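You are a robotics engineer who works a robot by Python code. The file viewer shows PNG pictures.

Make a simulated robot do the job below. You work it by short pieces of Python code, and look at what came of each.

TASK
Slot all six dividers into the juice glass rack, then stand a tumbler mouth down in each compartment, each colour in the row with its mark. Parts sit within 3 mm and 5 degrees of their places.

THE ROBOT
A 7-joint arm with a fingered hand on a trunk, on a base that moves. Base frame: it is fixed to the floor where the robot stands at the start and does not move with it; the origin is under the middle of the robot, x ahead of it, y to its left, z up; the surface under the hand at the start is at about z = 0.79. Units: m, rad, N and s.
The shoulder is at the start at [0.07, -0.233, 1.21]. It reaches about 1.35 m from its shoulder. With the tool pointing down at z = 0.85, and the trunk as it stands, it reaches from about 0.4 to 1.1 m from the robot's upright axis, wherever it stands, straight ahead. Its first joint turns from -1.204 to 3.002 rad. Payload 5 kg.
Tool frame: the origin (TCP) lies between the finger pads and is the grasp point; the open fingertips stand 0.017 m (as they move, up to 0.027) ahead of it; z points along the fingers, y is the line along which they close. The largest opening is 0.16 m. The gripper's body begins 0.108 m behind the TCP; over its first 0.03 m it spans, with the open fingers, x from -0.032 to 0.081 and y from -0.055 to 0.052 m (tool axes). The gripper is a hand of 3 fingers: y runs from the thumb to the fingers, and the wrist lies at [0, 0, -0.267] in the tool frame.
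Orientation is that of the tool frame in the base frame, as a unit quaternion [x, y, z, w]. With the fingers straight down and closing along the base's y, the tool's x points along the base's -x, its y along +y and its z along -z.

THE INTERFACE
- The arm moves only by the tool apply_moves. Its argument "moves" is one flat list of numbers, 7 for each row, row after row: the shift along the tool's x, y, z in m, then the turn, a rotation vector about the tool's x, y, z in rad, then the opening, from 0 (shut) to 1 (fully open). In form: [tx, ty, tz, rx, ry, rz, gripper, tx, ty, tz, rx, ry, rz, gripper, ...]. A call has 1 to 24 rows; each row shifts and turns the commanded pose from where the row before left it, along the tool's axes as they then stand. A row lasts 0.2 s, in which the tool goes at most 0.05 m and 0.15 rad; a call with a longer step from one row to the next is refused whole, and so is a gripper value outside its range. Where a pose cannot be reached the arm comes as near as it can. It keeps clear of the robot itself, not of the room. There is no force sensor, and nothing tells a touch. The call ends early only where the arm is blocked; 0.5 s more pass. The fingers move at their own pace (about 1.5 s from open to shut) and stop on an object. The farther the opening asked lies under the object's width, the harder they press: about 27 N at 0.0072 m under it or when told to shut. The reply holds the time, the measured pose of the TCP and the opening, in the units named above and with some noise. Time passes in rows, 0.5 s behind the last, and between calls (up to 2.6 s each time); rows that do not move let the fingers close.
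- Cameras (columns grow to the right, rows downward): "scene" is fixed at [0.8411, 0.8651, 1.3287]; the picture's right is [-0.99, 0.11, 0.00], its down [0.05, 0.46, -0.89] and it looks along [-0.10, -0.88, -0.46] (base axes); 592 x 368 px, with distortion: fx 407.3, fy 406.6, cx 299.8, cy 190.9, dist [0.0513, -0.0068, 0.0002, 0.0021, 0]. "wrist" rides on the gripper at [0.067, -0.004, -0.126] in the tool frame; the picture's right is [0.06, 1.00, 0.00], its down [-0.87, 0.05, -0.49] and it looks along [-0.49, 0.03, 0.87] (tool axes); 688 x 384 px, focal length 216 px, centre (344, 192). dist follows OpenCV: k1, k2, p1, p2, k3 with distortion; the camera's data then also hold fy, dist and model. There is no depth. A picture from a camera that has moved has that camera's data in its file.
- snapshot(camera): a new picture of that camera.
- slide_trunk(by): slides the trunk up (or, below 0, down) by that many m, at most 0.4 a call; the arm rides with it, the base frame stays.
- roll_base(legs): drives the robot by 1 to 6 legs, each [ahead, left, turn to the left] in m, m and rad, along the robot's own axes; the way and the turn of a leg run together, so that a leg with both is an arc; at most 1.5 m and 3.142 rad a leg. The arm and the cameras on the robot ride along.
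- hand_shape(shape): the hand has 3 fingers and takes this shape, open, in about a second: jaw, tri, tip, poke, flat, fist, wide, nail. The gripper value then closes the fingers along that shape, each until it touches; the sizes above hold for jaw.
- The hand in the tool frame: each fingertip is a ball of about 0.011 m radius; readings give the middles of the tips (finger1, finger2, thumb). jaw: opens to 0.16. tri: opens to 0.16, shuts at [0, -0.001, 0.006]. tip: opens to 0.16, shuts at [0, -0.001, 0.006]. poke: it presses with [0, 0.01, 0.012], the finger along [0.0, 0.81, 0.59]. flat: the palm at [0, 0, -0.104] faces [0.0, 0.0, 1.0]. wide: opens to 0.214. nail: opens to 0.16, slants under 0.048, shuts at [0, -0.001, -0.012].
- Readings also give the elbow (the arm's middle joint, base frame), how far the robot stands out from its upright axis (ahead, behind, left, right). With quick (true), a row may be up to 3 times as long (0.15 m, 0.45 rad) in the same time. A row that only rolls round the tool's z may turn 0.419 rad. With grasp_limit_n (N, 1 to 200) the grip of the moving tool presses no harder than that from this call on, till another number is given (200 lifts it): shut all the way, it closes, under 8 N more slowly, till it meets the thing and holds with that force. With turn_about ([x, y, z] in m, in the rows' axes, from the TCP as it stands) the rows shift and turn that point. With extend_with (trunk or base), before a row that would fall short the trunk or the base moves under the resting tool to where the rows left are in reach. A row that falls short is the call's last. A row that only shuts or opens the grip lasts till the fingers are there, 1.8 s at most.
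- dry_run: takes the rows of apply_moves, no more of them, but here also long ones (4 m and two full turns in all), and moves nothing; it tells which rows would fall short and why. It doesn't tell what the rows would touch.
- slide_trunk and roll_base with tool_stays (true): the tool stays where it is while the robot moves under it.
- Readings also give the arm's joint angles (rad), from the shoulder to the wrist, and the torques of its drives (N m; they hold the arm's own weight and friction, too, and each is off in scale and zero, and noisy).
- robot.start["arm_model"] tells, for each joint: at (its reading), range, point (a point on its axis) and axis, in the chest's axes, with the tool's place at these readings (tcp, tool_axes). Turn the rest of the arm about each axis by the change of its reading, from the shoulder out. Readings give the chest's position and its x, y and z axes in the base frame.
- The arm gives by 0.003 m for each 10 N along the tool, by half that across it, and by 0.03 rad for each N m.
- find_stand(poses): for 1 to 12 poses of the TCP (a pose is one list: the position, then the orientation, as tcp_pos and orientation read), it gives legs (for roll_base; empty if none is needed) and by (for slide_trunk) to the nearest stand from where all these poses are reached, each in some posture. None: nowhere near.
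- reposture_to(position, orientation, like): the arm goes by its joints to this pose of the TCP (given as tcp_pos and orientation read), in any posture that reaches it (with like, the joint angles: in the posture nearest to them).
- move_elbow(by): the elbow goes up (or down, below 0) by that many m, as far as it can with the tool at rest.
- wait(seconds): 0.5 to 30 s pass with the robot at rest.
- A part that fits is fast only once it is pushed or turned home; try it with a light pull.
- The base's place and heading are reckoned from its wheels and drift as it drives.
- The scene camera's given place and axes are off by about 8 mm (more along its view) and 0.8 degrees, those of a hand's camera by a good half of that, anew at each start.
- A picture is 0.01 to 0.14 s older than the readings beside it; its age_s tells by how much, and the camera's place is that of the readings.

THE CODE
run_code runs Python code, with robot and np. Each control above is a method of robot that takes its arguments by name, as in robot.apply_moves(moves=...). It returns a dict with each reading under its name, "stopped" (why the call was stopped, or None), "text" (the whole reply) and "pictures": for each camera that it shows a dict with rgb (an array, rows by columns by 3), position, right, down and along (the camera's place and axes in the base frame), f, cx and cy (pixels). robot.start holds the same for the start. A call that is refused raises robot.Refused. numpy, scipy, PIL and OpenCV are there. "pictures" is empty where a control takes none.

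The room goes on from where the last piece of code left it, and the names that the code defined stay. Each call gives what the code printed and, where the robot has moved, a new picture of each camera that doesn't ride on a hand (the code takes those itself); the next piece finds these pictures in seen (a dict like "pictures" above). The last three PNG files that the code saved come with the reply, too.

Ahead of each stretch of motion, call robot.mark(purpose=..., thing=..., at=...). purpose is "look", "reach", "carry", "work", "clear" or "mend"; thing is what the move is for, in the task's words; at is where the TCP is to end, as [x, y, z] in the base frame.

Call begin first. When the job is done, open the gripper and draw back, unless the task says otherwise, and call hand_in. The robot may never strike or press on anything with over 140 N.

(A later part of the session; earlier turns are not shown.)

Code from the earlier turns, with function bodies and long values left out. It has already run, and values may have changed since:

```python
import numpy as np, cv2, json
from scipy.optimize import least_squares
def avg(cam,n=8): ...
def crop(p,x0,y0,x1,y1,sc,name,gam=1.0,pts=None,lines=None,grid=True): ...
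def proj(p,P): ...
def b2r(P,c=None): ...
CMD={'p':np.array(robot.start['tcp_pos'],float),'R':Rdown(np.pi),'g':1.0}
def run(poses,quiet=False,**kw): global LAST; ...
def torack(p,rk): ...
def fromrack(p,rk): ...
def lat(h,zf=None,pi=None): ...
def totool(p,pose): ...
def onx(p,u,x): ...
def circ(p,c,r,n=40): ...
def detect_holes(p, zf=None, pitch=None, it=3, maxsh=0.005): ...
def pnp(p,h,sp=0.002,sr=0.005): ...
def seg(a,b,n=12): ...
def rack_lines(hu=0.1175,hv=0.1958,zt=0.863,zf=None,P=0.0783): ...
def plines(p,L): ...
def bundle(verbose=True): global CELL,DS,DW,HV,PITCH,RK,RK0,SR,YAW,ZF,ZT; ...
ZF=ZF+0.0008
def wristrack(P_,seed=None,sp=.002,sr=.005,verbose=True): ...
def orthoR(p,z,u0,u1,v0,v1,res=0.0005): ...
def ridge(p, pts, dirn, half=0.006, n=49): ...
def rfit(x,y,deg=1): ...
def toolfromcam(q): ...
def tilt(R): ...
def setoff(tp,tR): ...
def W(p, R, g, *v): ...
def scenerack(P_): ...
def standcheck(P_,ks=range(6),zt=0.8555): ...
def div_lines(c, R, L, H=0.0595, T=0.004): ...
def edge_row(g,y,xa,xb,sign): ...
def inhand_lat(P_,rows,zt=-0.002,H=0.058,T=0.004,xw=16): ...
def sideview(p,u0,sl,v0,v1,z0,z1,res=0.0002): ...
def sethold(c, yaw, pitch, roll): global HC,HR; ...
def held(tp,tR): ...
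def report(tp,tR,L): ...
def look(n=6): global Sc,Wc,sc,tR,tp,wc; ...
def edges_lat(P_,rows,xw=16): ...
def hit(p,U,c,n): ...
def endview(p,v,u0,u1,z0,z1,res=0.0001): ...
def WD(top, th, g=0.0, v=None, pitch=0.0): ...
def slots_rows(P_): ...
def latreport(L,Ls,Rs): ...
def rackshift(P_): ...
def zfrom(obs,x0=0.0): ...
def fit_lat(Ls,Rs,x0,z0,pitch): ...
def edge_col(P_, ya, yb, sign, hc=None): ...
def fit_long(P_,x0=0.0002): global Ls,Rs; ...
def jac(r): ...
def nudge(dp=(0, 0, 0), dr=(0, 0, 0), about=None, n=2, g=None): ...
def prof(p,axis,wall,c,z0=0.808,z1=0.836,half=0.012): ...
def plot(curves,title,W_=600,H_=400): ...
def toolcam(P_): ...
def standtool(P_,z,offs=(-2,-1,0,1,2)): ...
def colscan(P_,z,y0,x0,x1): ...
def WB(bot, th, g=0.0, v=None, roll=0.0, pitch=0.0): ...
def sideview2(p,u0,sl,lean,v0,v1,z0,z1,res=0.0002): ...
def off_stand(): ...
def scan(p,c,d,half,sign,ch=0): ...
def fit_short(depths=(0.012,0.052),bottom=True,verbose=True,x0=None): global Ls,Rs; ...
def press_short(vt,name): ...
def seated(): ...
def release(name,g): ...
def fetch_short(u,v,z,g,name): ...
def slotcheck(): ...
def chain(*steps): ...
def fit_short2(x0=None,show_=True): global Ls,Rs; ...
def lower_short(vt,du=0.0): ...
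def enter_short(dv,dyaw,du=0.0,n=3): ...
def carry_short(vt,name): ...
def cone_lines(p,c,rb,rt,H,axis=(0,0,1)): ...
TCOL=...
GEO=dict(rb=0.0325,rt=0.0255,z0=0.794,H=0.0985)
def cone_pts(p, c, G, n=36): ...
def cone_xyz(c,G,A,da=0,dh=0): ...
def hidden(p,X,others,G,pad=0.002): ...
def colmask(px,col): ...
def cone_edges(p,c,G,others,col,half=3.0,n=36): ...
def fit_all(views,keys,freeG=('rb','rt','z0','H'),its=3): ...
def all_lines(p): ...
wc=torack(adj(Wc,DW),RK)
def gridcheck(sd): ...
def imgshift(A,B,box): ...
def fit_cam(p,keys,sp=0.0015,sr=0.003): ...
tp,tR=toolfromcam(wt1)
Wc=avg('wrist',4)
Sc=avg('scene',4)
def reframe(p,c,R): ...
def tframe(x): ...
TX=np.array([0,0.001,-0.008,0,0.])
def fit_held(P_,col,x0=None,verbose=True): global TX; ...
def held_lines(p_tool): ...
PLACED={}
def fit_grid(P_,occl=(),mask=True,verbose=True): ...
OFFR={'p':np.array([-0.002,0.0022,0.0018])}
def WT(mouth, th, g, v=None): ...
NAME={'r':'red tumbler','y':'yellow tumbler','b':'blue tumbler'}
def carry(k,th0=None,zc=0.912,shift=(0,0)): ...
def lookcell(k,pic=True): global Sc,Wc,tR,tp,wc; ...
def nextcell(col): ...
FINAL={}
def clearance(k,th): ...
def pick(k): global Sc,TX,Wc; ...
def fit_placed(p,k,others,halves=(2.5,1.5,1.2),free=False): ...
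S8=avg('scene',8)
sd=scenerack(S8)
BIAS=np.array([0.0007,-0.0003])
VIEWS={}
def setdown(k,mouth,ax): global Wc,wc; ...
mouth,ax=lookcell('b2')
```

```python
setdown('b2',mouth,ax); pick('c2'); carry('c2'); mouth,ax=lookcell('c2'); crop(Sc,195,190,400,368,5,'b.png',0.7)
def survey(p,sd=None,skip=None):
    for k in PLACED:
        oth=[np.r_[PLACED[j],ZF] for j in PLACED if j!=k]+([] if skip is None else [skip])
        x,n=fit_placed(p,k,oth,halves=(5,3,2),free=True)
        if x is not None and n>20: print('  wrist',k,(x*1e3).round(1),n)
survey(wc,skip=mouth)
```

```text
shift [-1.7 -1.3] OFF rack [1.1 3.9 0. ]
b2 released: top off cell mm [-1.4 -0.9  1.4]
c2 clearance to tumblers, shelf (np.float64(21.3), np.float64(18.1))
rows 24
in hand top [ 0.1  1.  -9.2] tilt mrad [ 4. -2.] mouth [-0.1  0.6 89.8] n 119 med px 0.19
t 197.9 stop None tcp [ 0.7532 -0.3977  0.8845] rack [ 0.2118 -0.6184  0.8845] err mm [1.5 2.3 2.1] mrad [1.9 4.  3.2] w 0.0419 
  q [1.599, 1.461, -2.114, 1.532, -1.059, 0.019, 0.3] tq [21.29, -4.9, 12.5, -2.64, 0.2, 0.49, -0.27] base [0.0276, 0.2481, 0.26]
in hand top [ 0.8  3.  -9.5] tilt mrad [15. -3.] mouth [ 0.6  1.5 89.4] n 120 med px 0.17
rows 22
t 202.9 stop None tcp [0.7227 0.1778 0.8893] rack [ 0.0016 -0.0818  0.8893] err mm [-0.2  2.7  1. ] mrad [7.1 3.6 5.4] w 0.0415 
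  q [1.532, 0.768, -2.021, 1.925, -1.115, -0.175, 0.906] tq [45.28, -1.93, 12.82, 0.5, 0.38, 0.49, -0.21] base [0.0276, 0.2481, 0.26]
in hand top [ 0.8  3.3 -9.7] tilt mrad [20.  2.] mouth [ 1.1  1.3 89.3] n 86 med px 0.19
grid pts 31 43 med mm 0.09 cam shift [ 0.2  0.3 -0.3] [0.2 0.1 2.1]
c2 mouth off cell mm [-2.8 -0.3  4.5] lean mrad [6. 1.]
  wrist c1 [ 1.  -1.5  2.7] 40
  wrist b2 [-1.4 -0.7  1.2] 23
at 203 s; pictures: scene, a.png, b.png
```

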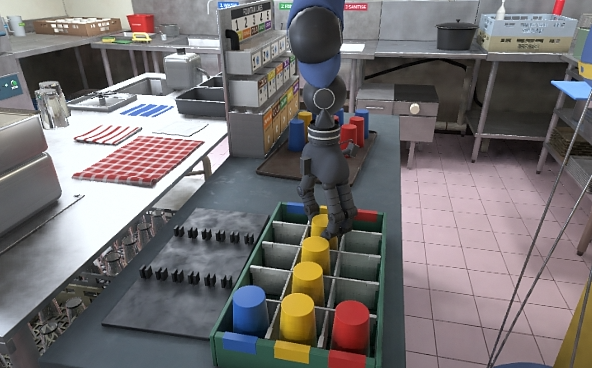

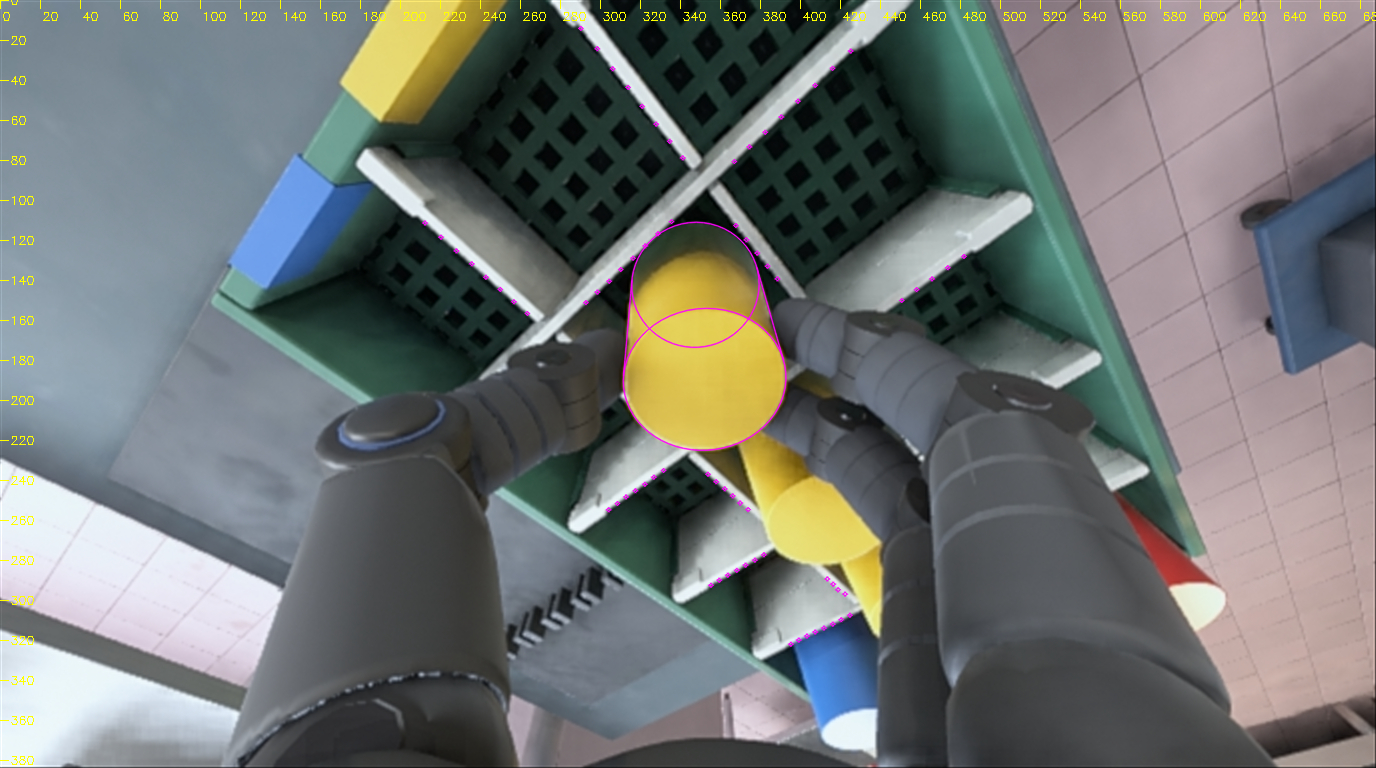

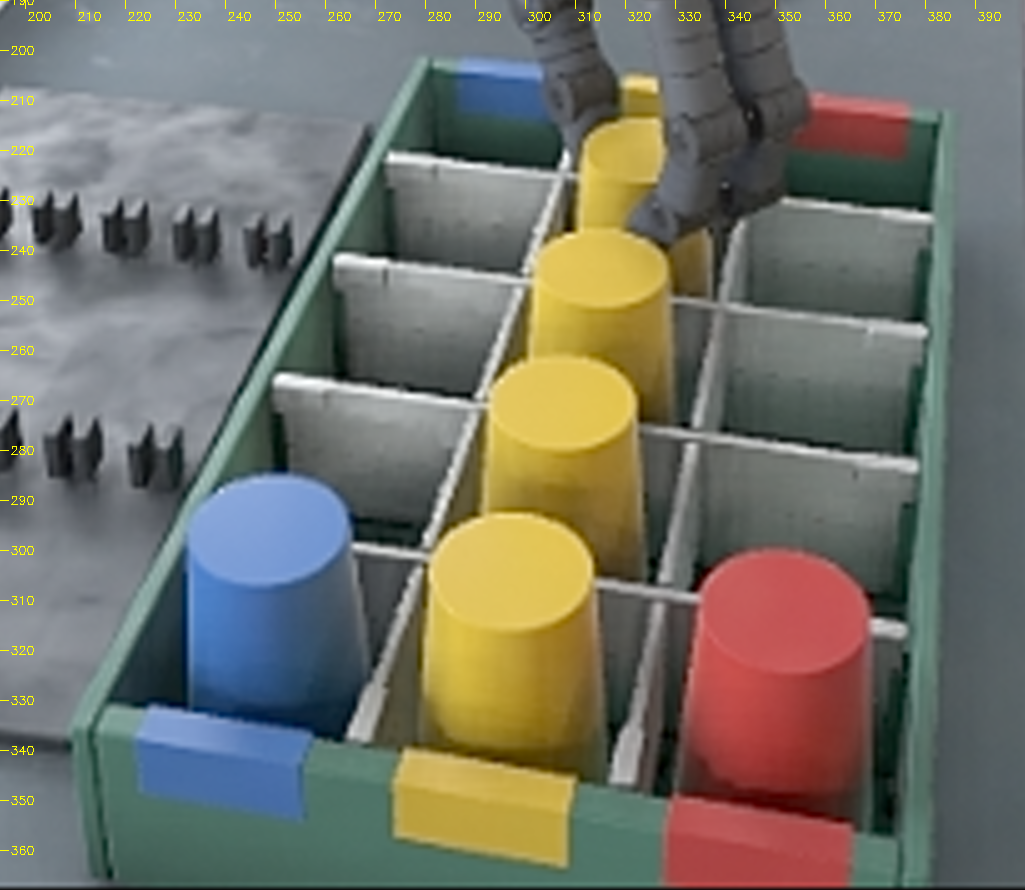

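```python
def ssurvey(S=None,skip=None):
    sd=scenerack(avg('scene',6) if S is None else S)
    for k in PLACED:
        x,n=fit_placed(sd,k,[np.r_[PLACED[j],ZF] for j in PLACED if j!=k]+([] if skip is None else [skip])); print('  scene',k,None if x is None else (x[:2]*1e3).round(1),n)
ssurvey(skip=mouth)
BIAS=np.array([0.0005,-0.0003])
setdown('c2',mouth,ax); pick('a3'); carry('a3'); mouth,ax=lookcell('a3'); crop(Sc,195,190,400,368,5,'b.png',0.7); survey(wc,skip=mouth)
```

```text
scene a1 [ 1.9 -0.3] 77
  scene b1 [ 1.6 -1.5] 76
  scene c1 [ 2.1 -1.3] 70
  scene a2 [-0.3 -1.3] 77
  scene b2 [-0.9 -2.5] 76
shift [1.8 0.5] OFF rack [-1.4  2.3  1.4]
c2 released: top off cell mm [0.  0.6 1.5]
a3 clearance to tumblers, shelf (np.float64(21.0), np.float64(199.3))
rows 20
in hand top [-1.2  3.7 -9.5] tilt mrad [ 5. -8.] mouth [-2.   3.3 89.5] n 129 med px 0.2
t 210.3 stop None tcp [ 0.5401 -0.4105  0.8845] rack [ 0.0136 -0.6977  0.8845] err mm [2.4 1.7 1.6] mrad [2.  8.7 3. ] w 0.0429 
  q [1.688, 1.847, -2.182, 1.894, -1.11, -0.185, -0.197] tq [2.81, -7.18, 12.57, 2.78, 0.24, 0.33, -0.2] base [0.0277, 0.2481, 0.26]
in hand top [-0.8  3.3 -9.7] tilt mrad [ 5. -5.] mouth [-1.3  2.8 89.2] n 126 med px 0.19
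rows 26
t 216.3 stop None tcp [0.6957 0.3542 0.8914] rack [-0.0795  0.0771  0.8914] err mm [-0.5  3.   3.6] mrad [ 3.8 11.   5.5] w 0.0421 
  q [1.501, 0.445, -1.993, 1.808, -1.14, -0.154, 1.129] tq [51.55, -2.13, 13.23, 2.23, 0.38, 0.34, -0.13] base [0.0277, 0.2481, 0.26]
in hand top [-2.   3.3 -9.7] tilt mrad [12. 24.] mouth [ 0.3  2.1 89.2] n 77 med px 0.2
grid pts 24 32 med mm 0.08 cam shift [-0.2 -0.7 -0.2] [ 1.3 -0.7  0.4]
a3 mouth off cell mm [-3.7 -0.5  4.5] lean mrad [24. 25.]
  wrist a1 [0.9 0.5 1.3] 63
  wrist b1 [ 4.6  2.8 -3.5] 36
  wrist c1 [2.2 0.2 0.7] 43
  wrist a2 [-0.4  1.1 -0.4] 46
  wrist b2 [-1.4 -0.8  1. ] 53
  wrist c2 [0.5 0.7 0.7] 41
at 216 s; pictures: scene, a.png, b.png
```

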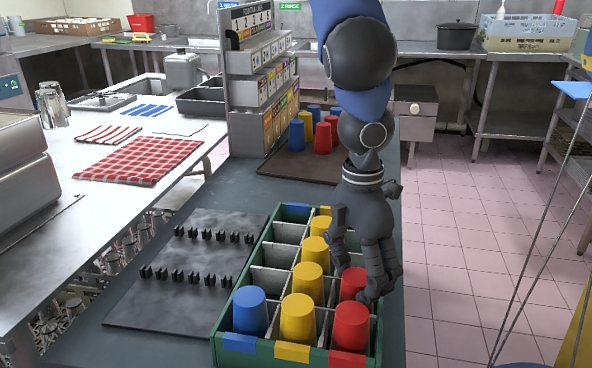

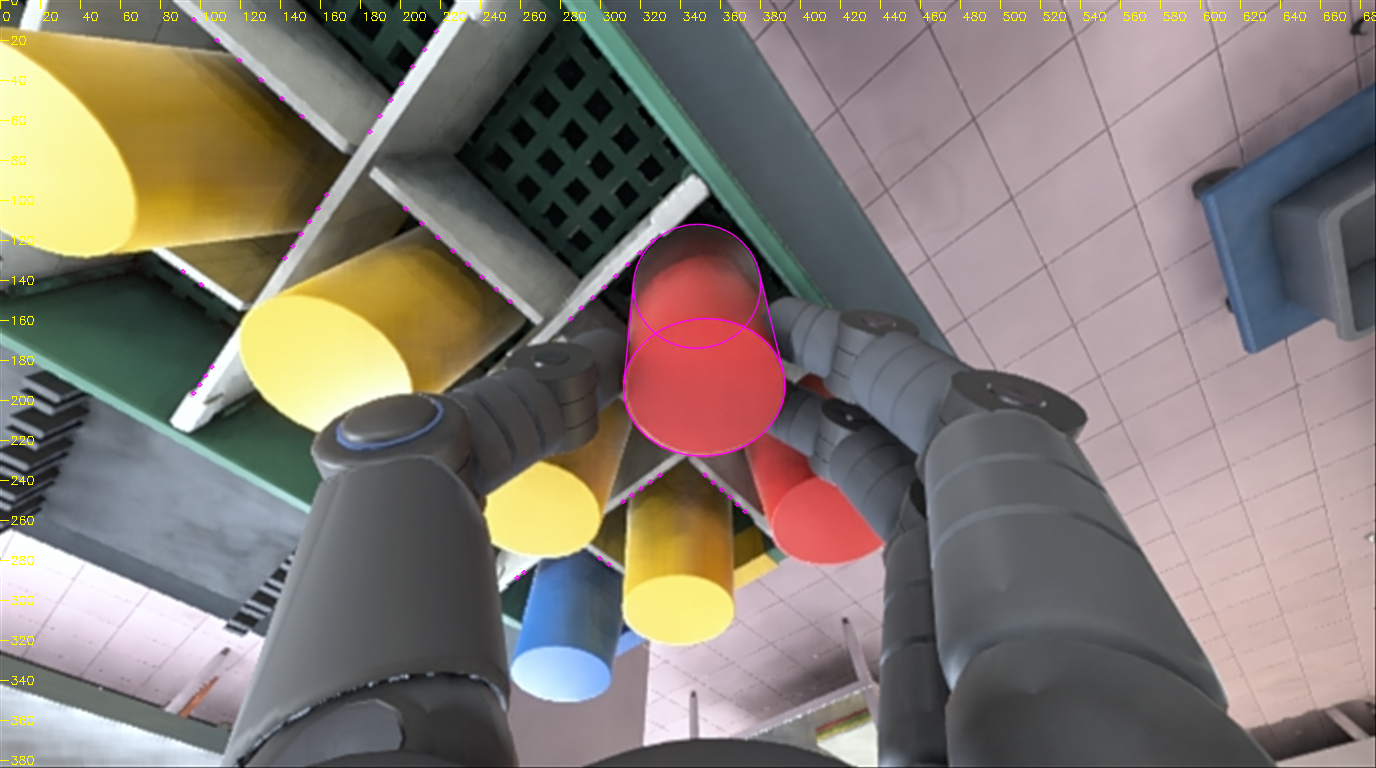

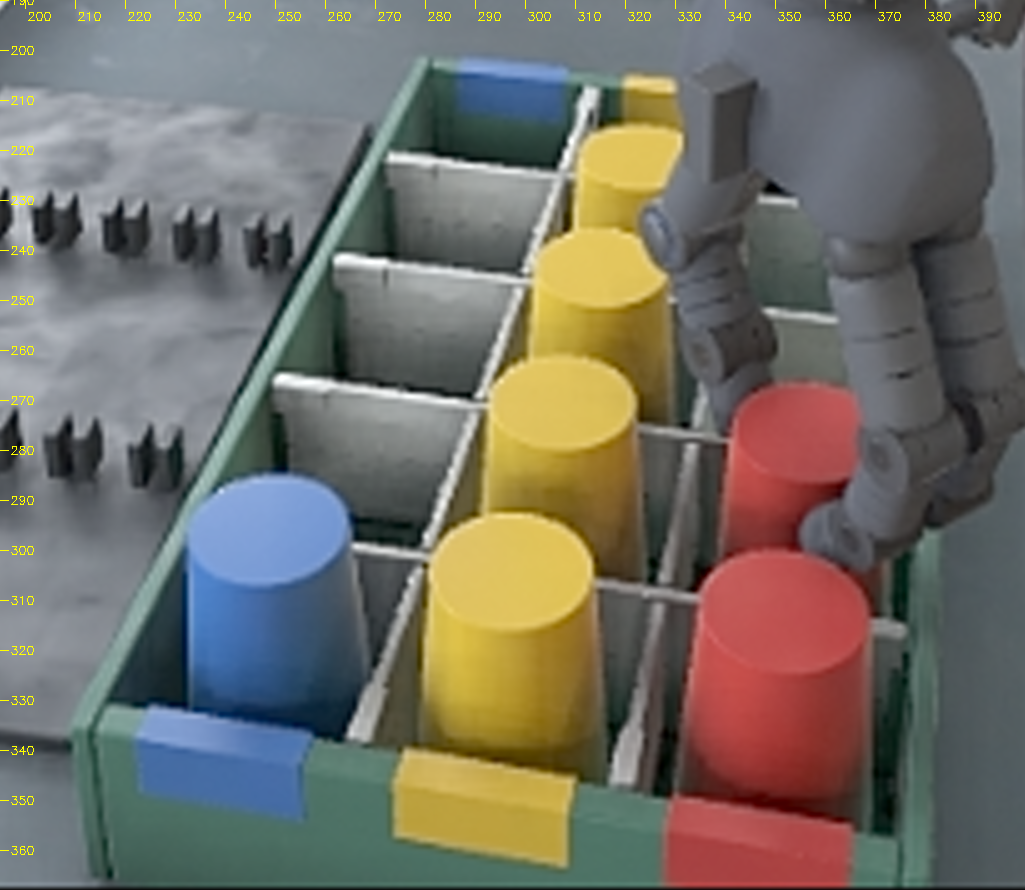

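```python
def setdown(k,mouth,ax):
    global Wc,wc
    cell=nextcell(TCOL[k]); b=0.045*ax[:2]+[0.0009,0.0]; d=cell-(mouth[:2]+b); assert np.linalg.norm(d)<0.005 and mouth[2]-ZF<0.008,(d,mouth)
    o=tp-b2r(CMD['p'])[0]; o[:2]+=[0.0003,0]; OFFR['p']=0.6*OFFR['p']+0.4*o; print('shift',(d*1e3).round(1),'OFF rack',(o*1e3).round(1))
    run(chain(dict(dp=[d[0],d[1],-0.0005],n=1),dict(dp=[0,0,ZF-mouth[2]-0.0008],n=1)),quiet=True)
    robot.mark(purpose='clear',thing=NAME[TCOL[k]],at=[float(v) for v in CMD['p']+[0,0,0.06]])
    run([(CMD['p'],CMD['R'],0.39)],quiet=True); PLACED[k]=cell
    Wc=avg('wrist',3); fit_held(Wc,TCOL[k],verbose=False); wc,O=fit_grid(Wc,[np.r_[c,ZF] for c in PLACED.values()],verbose=False); t_,R_=toolfromcam(wc)
    top=t_+R_@TX[:3]; FINAL[k]=top; VIEWS[k]=(wc,list(PLACED)); print(k,'released: top off cell mm',((top-np.r_[cell,ZF+GEO['H']])*1e3).round(1))
    assert np.linalg.norm(top[:2]-cell)<0.003
setdown('a3',mouth,ax); pick('b3'); carry('b3'); mouth,ax=lookcell('b3'); crop(Sc,195,190,400,368,5,'b.png',0.7); survey(wc,skip=mouth)
```

```text
shift [ 1.7 -0.6] OFF rack [-2.5  3.8  2. ]
a3 released: top off cell mm [0.3 0.7 1.5]
b3 clearance to tumblers, shelf (np.float64(26.3), np.float64(110.8))
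rows 24
in hand top [ 1.4  3.  -7.1] tilt mrad [ 1. -4.] mouth [ 1.   2.9 91.8] n 128 med px 0.19
t 224.3 stop None tcp [ 0.6221 -0.4447  0.8857] rack [ 0.1022 -0.7043  0.8857] err mm [2.7 2.5 2.2] mrad [1.  4.4 3. ] w 0.0424 
  q [1.477, 1.702, -1.995, 1.719, -1.061, -0.066, -0.215] tq [10.45, 2.19, 12.39, -0.78, 0.22, 0.52, -0.2] base [0.0277, 0.2481, 0.26]
in hand top [ 2.4  3.5 -8.1] tilt mrad [ 18. -10.] mouth [ 1.4  1.7 90.9] n 129 med px 0.2
rows 25
t 231.4 stop None tcp [0.674  0.2785 0.8941] rack [-0.0763 -0.0015  0.8941] err mm [-0.4  2.5  5.1] mrad [0.3 2.1 3. ] w 0.0419 
  q [1.503, 0.593, -1.991, 1.943, -1.148, -0.199, 1.103] tq [46.66, -1.9, 12.43, 2.14, 0.32, 0.46, -0.41] base [0.0276, 0.2481, 0.26]
in hand top [ 1.9  2.8 -8.1] tilt mrad [9. 8.] mouth [ 2.6  1.9 90.8] n 88 med px 0.2
grid pts 29 38 med mm 0.1 cam shift [-0.2 -0.6 -0.6] [-0.7  0.5  1.2]
b3 mouth off cell mm [-1.5 -0.8  5. ] lean mrad [24.  5.]
  wrist a1 [ 0.4 -0.1  1.7] 31
  wrist b1 [ 0.4 -0.7  1.7] 68
  wrist c1 [ 3.8  2.2 -1.7] 44
  wrist b2 [-2.  -1.5  1. ] 52
  wrist c2 [0.  1.1 1.1] 53
  wrist a3 [-1.1 -1.8  3.6] 38
at 231 s; pictures: scene, a.png, b.png
```

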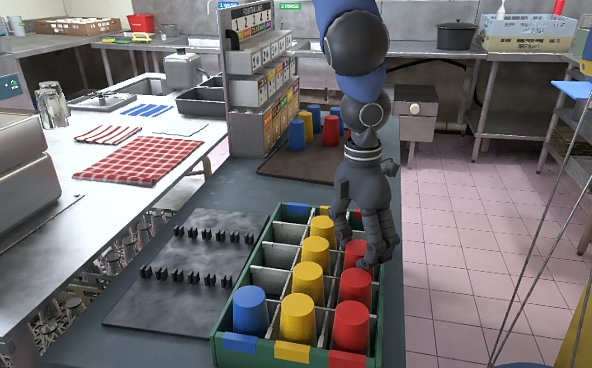

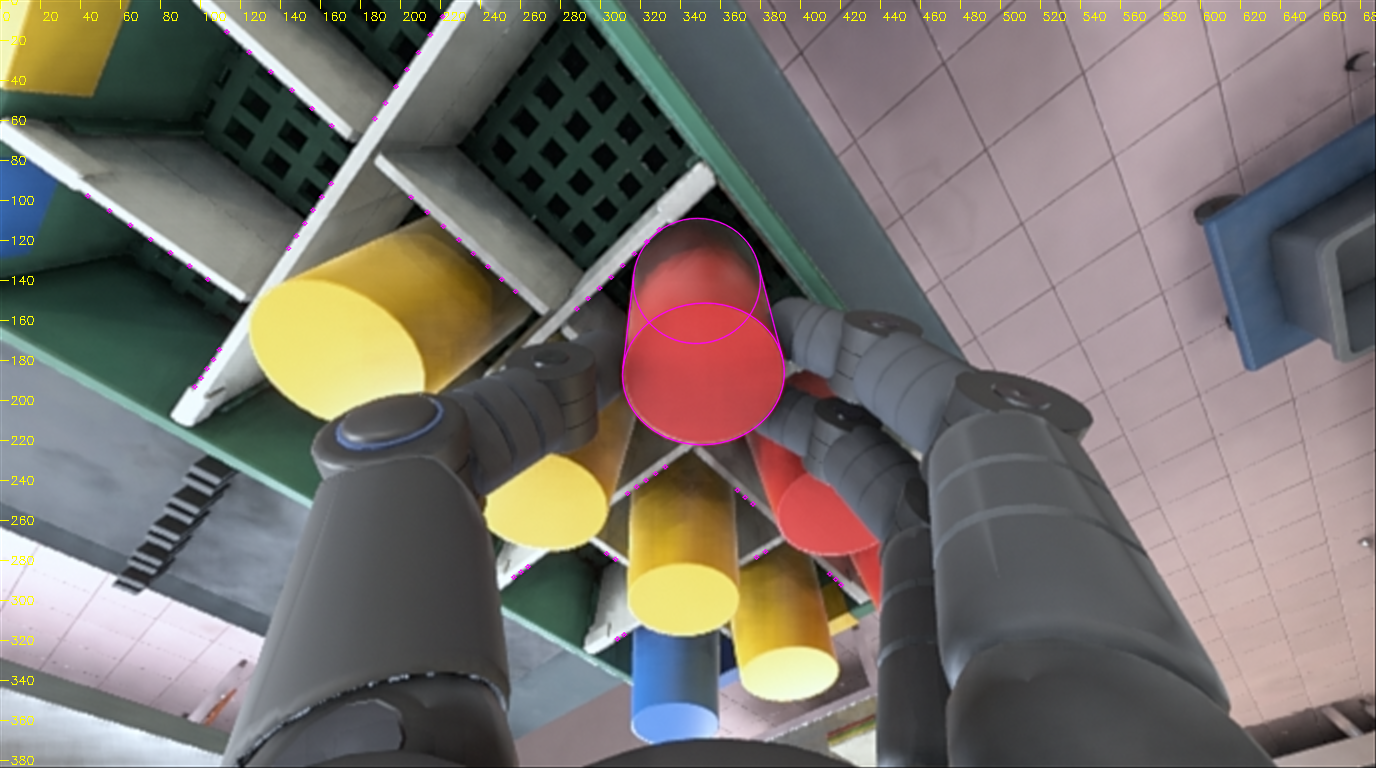

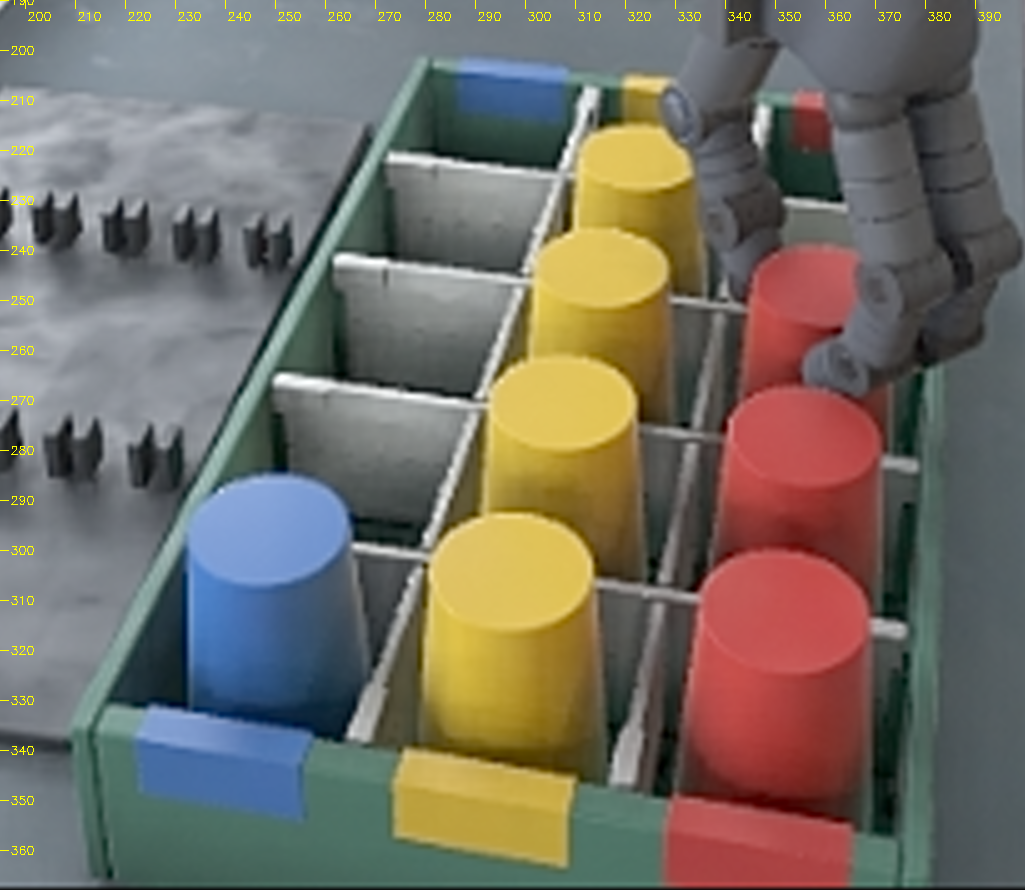

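```python
setdown('b3',mouth,ax); pick('c3'); carry('c3'); mouth,ax=lookcell('c3'); crop(Sc,195,190,400,368,5,'b.png',0.7); survey(wc,skip=mouth)
```

```text
shift [-0.5  0.6] OFF rack [-1.   2.9  2.8]
b3 released: top off cell mm [-0.6 -0.1  1.4]
c3 clearance to tumblers, shelf (np.float64(19.7), np.float64(31.3))
rows 23
in hand top [ 0.5  1.1 -7.3] tilt mrad [ 6. -4.] mouth [ 0.1  0.5 91.7] n 122 med px 0.19
t 239.4 stop None tcp [ 0.7062 -0.4839  0.8868] rack [ 0.1943 -0.715   0.8868] err mm [1.  3.  3.7] mrad [ 1.4 10.1  8.1] w 0.0426 
  q [1.459, 1.569, -1.96, 1.478, -1.077, 0.042, 0.054] tq [17.9, 4.05, 12.44, -1.36, 0.09, 0.64, -0.32] base [0.0277, 0.2481, 0.26]
in hand top [ 0.8  2.8 -7.6] tilt mrad [10. -9.] mouth [-0.1  1.8 91.3] n 121 med px 0.2
rows 26
t 245.4 stop None tcp [0.8488 0.3061 0.8917] rack [0.0809 0.0797 0.8917] err mm [-1.6  4.9  2.8] mrad [3.9 9.9 7.4] w 0.0419 
  q [1.511, 0.494, -1.962, 1.511, -1.147, -0.01, 0.805] tq [56.78, -2.48, 13.64, 0.04, 0.39, 0.28, -0.12] base [0.0277, 0.2481, 0.26]
in hand top [ 0.2  2.7 -7.4] tilt mrad [ 8. -3.] mouth [-0.1  1.9 91.5] n 96 med px 0.2
grid pts 19 23 med mm 0.02 cam shift [ 0.2 -1.   0.1] [ 0.2 -0.  -0.5]
c3 mouth off cell mm [-3.4  1.6  3. ] lean mrad [18.  0.]
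  wrist a1 [1.1 1.3 0.7] 37
  wrist b1 [ 1.3 -0.3  1.7] 74
  wrist a2 [-0.4 -0.3  1.3] 45
  wrist b2 [-0.8  0.1 -0.4] 47
  wrist a3 [ 3.2 -1.4  4.8] 25
at 245 s; pictures: scene, a.png, b.png
```

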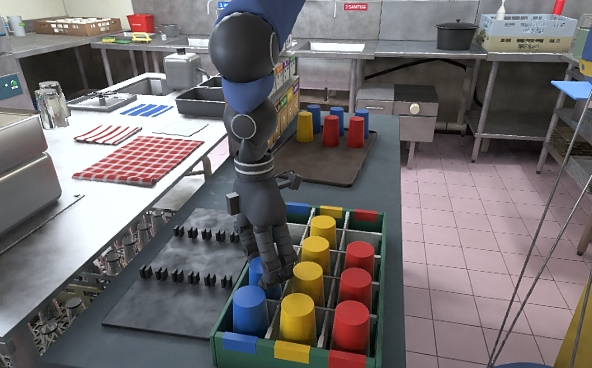

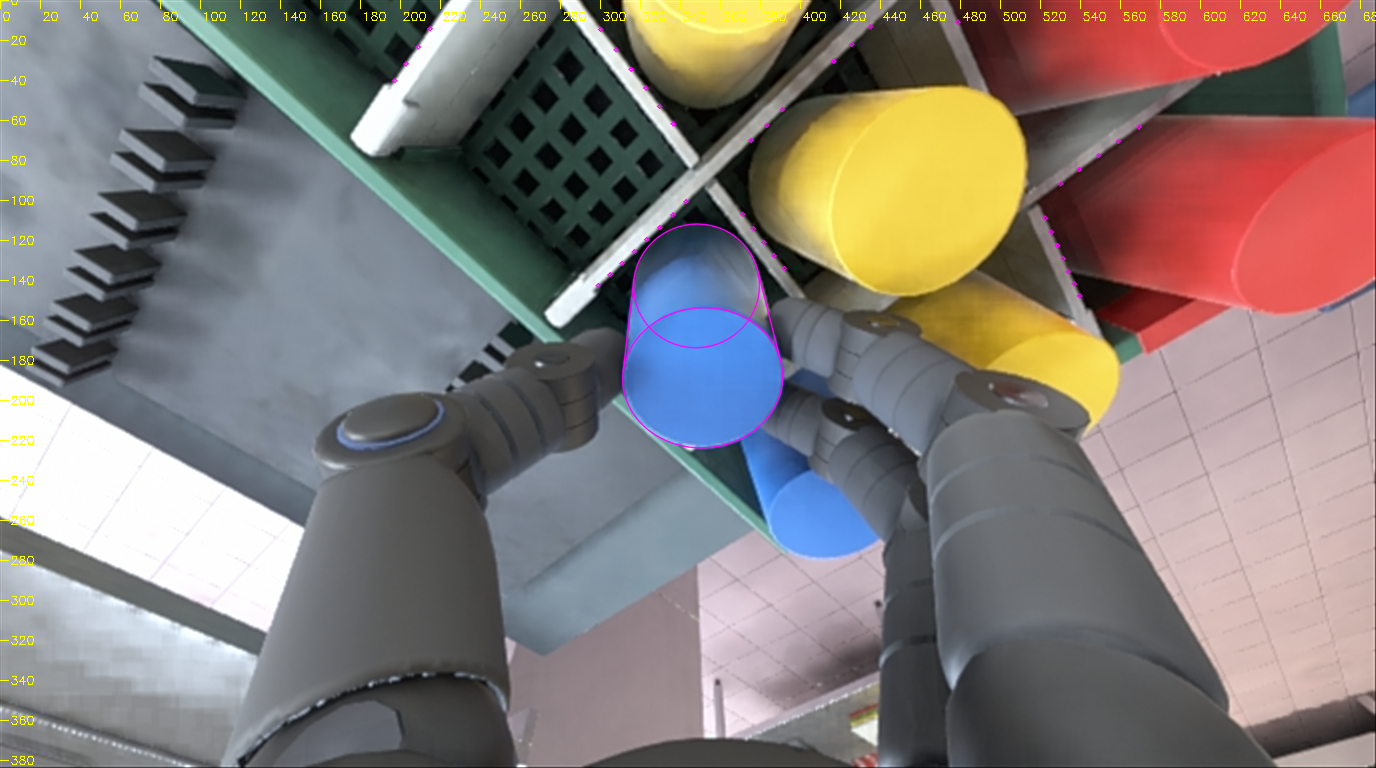

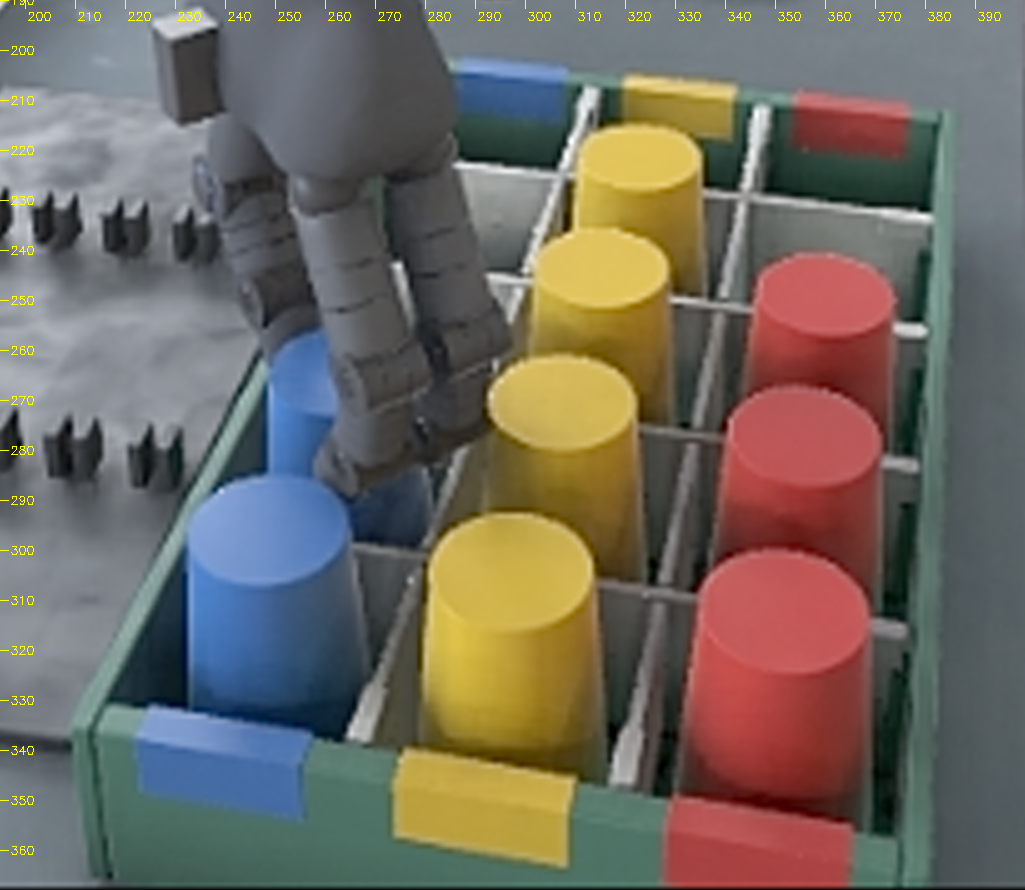

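```python
setdown('c3',mouth,ax); pick('a4'); carry('a4'); mouth,ax=lookcell('a4'); crop(Sc,195,190,400,368,5,'b.png',0.7); survey(wc,skip=mouth)
```

```text
shift [ 1.7 -1.6] OFF rack [-3.1  4.3  1.6]
c3 released: top off cell mm [ 0.5 -0.9  1.5]
a4 clearance to tumblers, shelf (np.float64(26.4), np.float64(217.1))
rows 26
in hand top [ 1.9  3.9 -7.5] tilt mrad [ 4. -7.] mouth [ 1.2  3.5 91.5] n 128 med px 0.19
t 254.2 stop None tcp [ 0.4957 -0.4908  0.8866] rack [-0.0033 -0.7879  0.8866] err mm [3.5 1.1 3.8] mrad [0.1 8.2 3. ] w 0.0426 
  q [1.635, 1.953, -2.114, 1.815, -1.112, -0.141, -0.374] tq [-0.89, -6.83, 13.06, 1.56, 0.11, 0.24, -0.3] base [0.0277, 0.2481, 0.26]
in hand top [ 1.8  3.  -7.9] tilt mrad [  9. -21.] mouth [-0.3  2.1 91. ] n 129 med px 0.18
rows 25
t 259.9 stop None tcp [0.6502 0.2022 0.8933] rack [-0.0749 -0.0815  0.8933] err mm [1.3 2.7 4.6] mrad [5.  4.3 9.3] w 0.0411 
  q [1.511, 0.731, -2.012, 2.054, -1.157, -0.234, 1.065] tq [43.82, -0.14, 12.43, 3.14, 0.15, 0.5, -0.19] base [0.0276, 0.2481, 0.26]
in hand top [ 1.   3.1 -7.2] tilt mrad [ 6. -2.] mouth [ 0.8  2.5 91.8] n 96 med px 0.19
grid pts 22 22 med mm 0.1 cam shift [ 0.3 -0.6 -0.3] [ 0.3 -0.1 -0.2]
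a4 mouth off cell mm [-1.1 -0.9  4.3] lean mrad [24.  6.]
  wrist b1 [-0.  -2.1  2.4] 50
  wrist c1 [ 0.4 -1.5  2.7] 63
  wrist c2 [ 2.5  3.1 -2.5] 40
  wrist b3 [-1.4 -2.2  3.3] 40
  wrist c3 [-0.7 -2.   1.6] 48
at 260 s; pictures: scene, a.png, b.png
```

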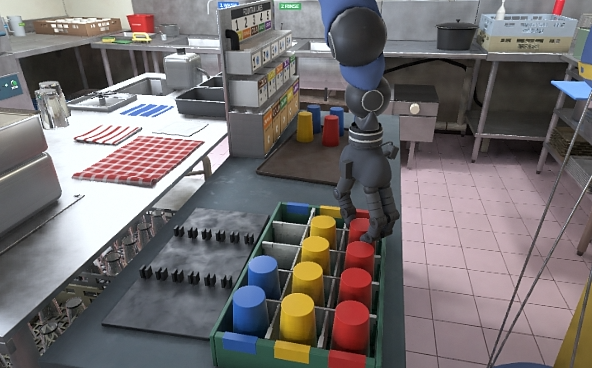

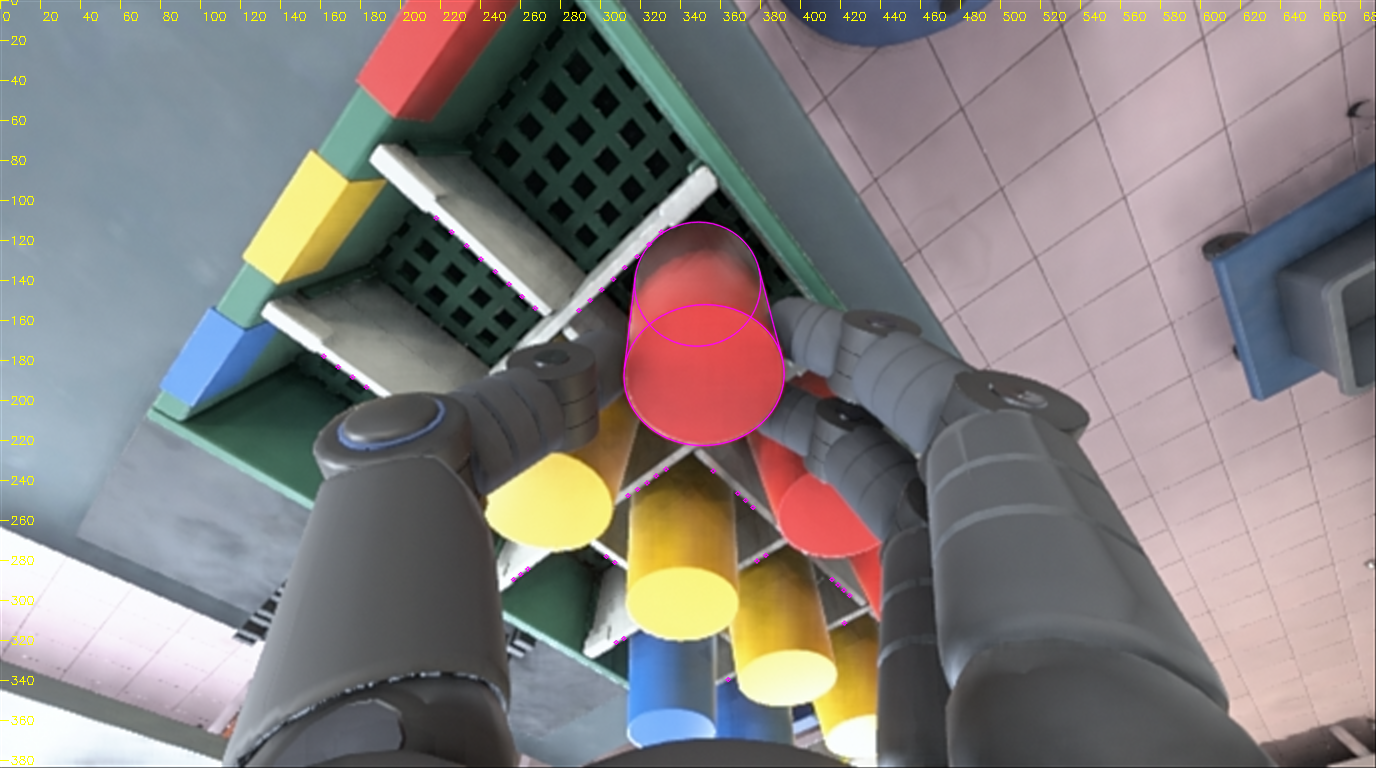

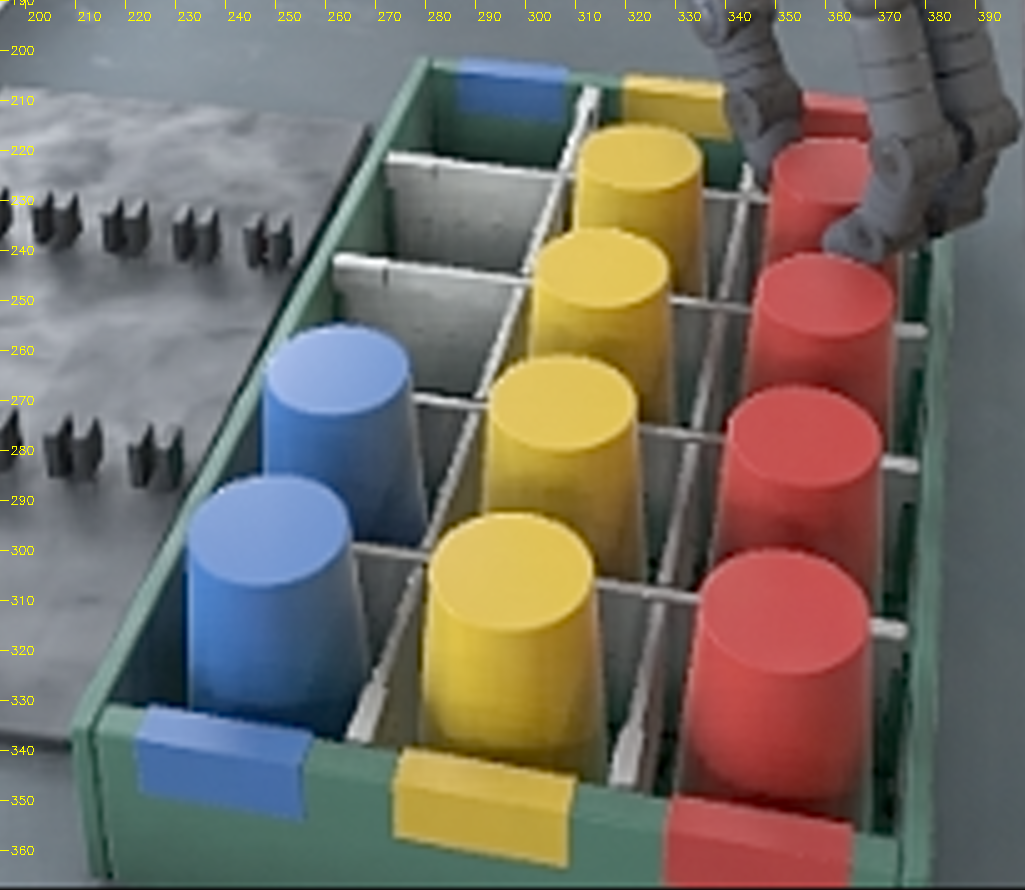

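```python
setdown('a4',mouth,ax); pick('b4'); carry('b4'); mouth,ax=lookcell('b4'); crop(Sc,195,190,400,368,5,'b.png',0.7); survey(wc,skip=mouth)
```

```text
shift [-0.8  0.7] OFF rack [-1.   2.6  3.3]
a4 released: top off cell mm [ 0.4 -0.   1.8]
b4 clearance to tumblers, shelf (np.float64(27.9), np.float64(128.1))
rows 23
in hand top [-1.6  2.  -9.6] tilt mrad [ 9. -5.] mouth [-2.1  1.2 89.3] n 128 med px 0.19
t 268.1 stop None tcp [ 0.5779 -0.5166  0.8831] rack [ 0.0828 -0.7865  0.8831] err mm [1.6 1.8 0.5] mrad [5.9 9.6 9.3] w 0.0421 
  q [1.646, 1.805, -2.128, 1.641, -1.096, -0.051, -0.387] tq [4.4, -6.04, 13.03, -0.08, 0.03, 0.44, -0.22] base [0.0277, 0.2481, 0.26]
in hand top [ -0.8   3.3 -10. ] tilt mrad [ 15. -11.] mouth [-1.9  1.8 89. ] n 127 med px 0.19
rows 23
t 273.0 stop None tcp [0.6215 0.1258 0.8903] rack [-0.078  -0.163   0.8903] err mm [0.3 3.5 4.2] mrad [1.1 3.9 5.5] w 0.0419 
  q [1.478, 0.89, -2.019, 2.142, -1.148, -0.304, 0.981] tq [36.93, 0.18, 10.48, 4.53, 0.4, 0.46, -0.4] base [0.0277, 0.2481, 0.26]
in hand top [ -0.7   3.2 -10.3] tilt mrad [12. 13.] mouth [ 0.6  2.  88.7] n 92 med px 0.33
grid pts 18 26 med mm 0.13 cam shift [ 0.4 -0.6 -0.1] [ 1.  -0.2 -0.2]
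b4 mouth off cell mm [-2.8 -2.2  4.9] lean mrad [27. 15.]
  wrist c1 [ 0.9 -1.4  2.2] 50
  wrist c2 [-1.  -0.4  2.2] 72
  wrist a4 [-0.5 -1.9  3.3] 44
at 273 s; pictures: scene, a.png, b.png
```

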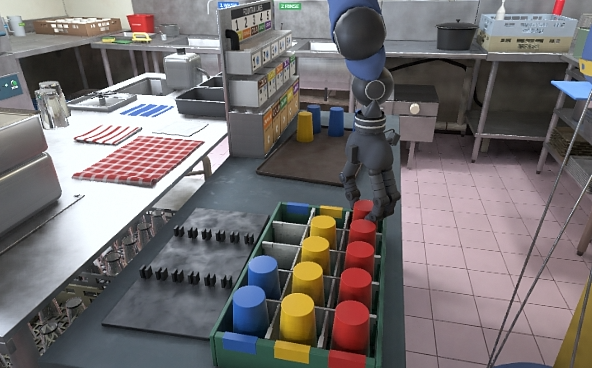

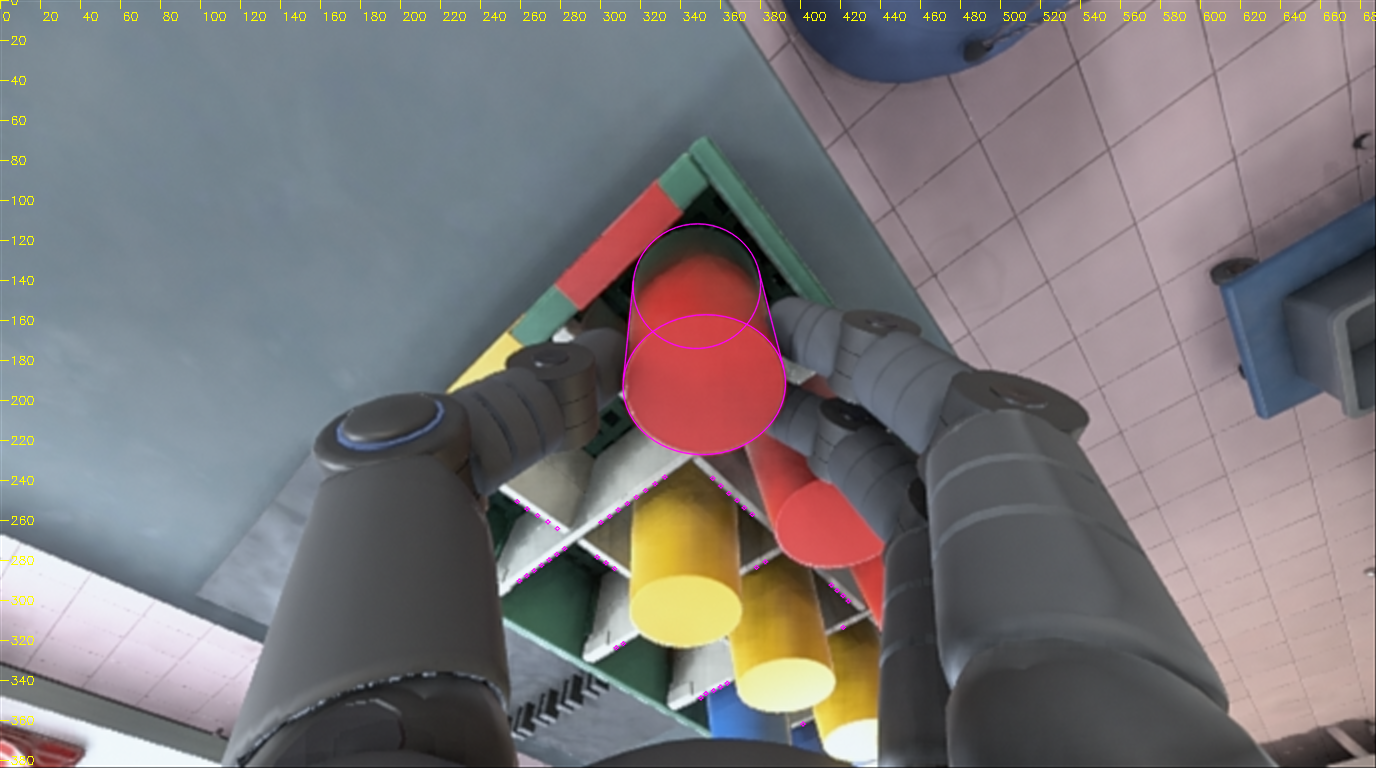

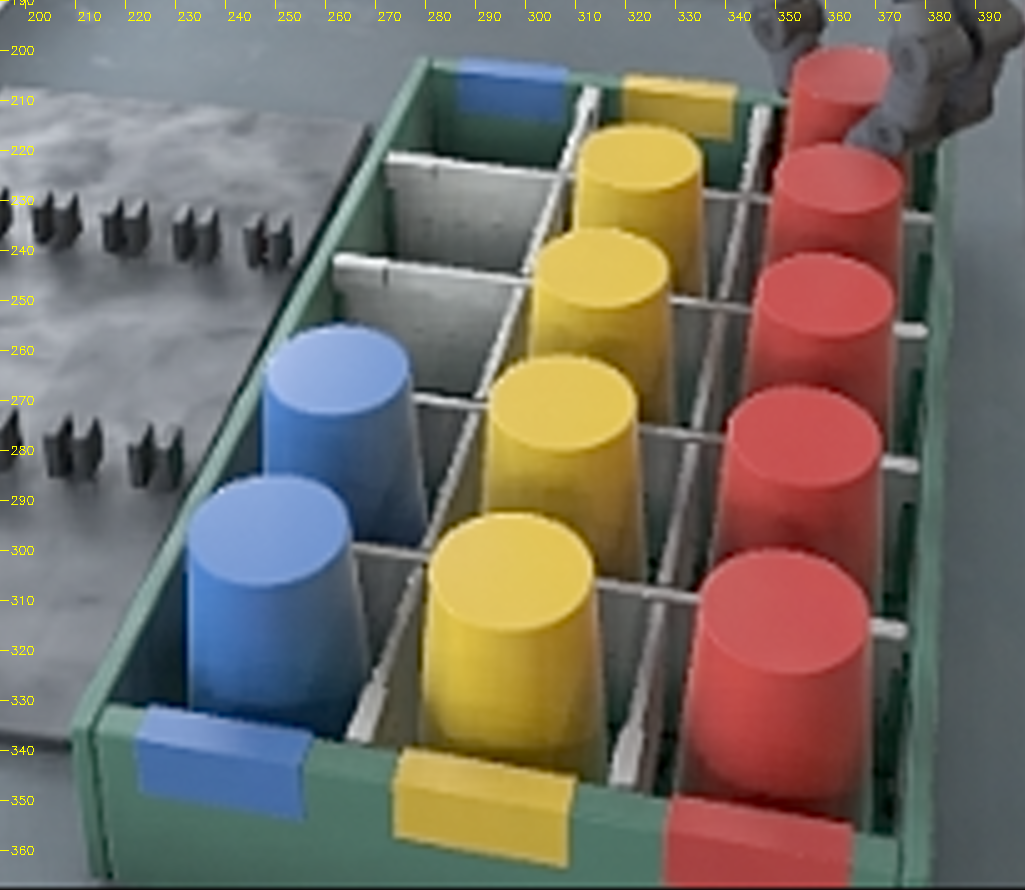

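```python
setdown('b4',mouth,ax); pick('c4'); carry('c4'); mouth,ax=lookcell('c4'); crop(Sc,195,170,400,368,5,'b.png',0.7); survey(wc,skip=mouth)
```

```text
shift [0.7 1.5] OFF rack [-1.5  2.6  3.4]
b4 released: top off cell mm [0.2 0.9 2.6]
c4 clearance to tumblers, shelf (np.float64(27.2), np.float64(39.3))
rows 22
in hand top [ 0.7  2.4 -9.1] tilt mrad [ 6. -1.] mouth [ 0.6  1.8 89.8] n 129 med px 0.03
t 280.8 stop None tcp [ 0.6669 -0.5705  0.8838] rack [ 0.1843 -0.8096  0.8838] err mm [2.1 2.8 0.5] mrad [3.4 6.4 9.2] w 0.043 
  q [1.349, 1.63, -1.895, 1.374, -1.037, 0.112, -0.182] tq [13.42, 10.69, 12.26, -2.79, 0.32, 0.49, -0.03] base [0.0277, 0.2481, 0.26]
in hand top [ 0.4  3.5 -9. ] tilt mrad [12. -1.] mouth [ 0.3  2.3 89.9] n 129 med px 0.18
rows 24
t 286.0 stop None tcp [0.6971 0.1008 0.8899] rack [ 0.0016 -0.1629  0.8899] err mm [-1.7  3.2  3.3] mrad [ 4.1 11.6  5.5] w 0.042 
  q [1.499, 0.92, -1.995, 2.004, -1.14, -0.22, 0.829] tq [41.17, 0.5, 13.25, 3.18, 0.33, 0.62, -0.3] base [0.0277, 0.2481, 0.26]
in hand top [ 0.5  3.  -9.8] tilt mrad [ 8. 34.] mouth [ 3.9  2.2 89.1] n 91 med px 0.21
grid pts 14 22 med mm 0.13 cam shift [-0.1 -0.7 -0.7] [-1.6  1.9 -0.5]
c4 mouth off cell mm [-5.4 -1.8  3. ] lean mrad [40. 19.]
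  wrist c2 [-0.8 -1.2  2.8] 45
  wrist b3 [-0.1 -0.9  1.8] 28
  wrist c3 [-0.3 -2.3  1.8] 23
  wrist a4 [ 0.9 -1.5  2.6] 43
  wrist b4 [1.  1.3 1.5] 74
at 286 s; pictures: scene, a.png, b.png
```

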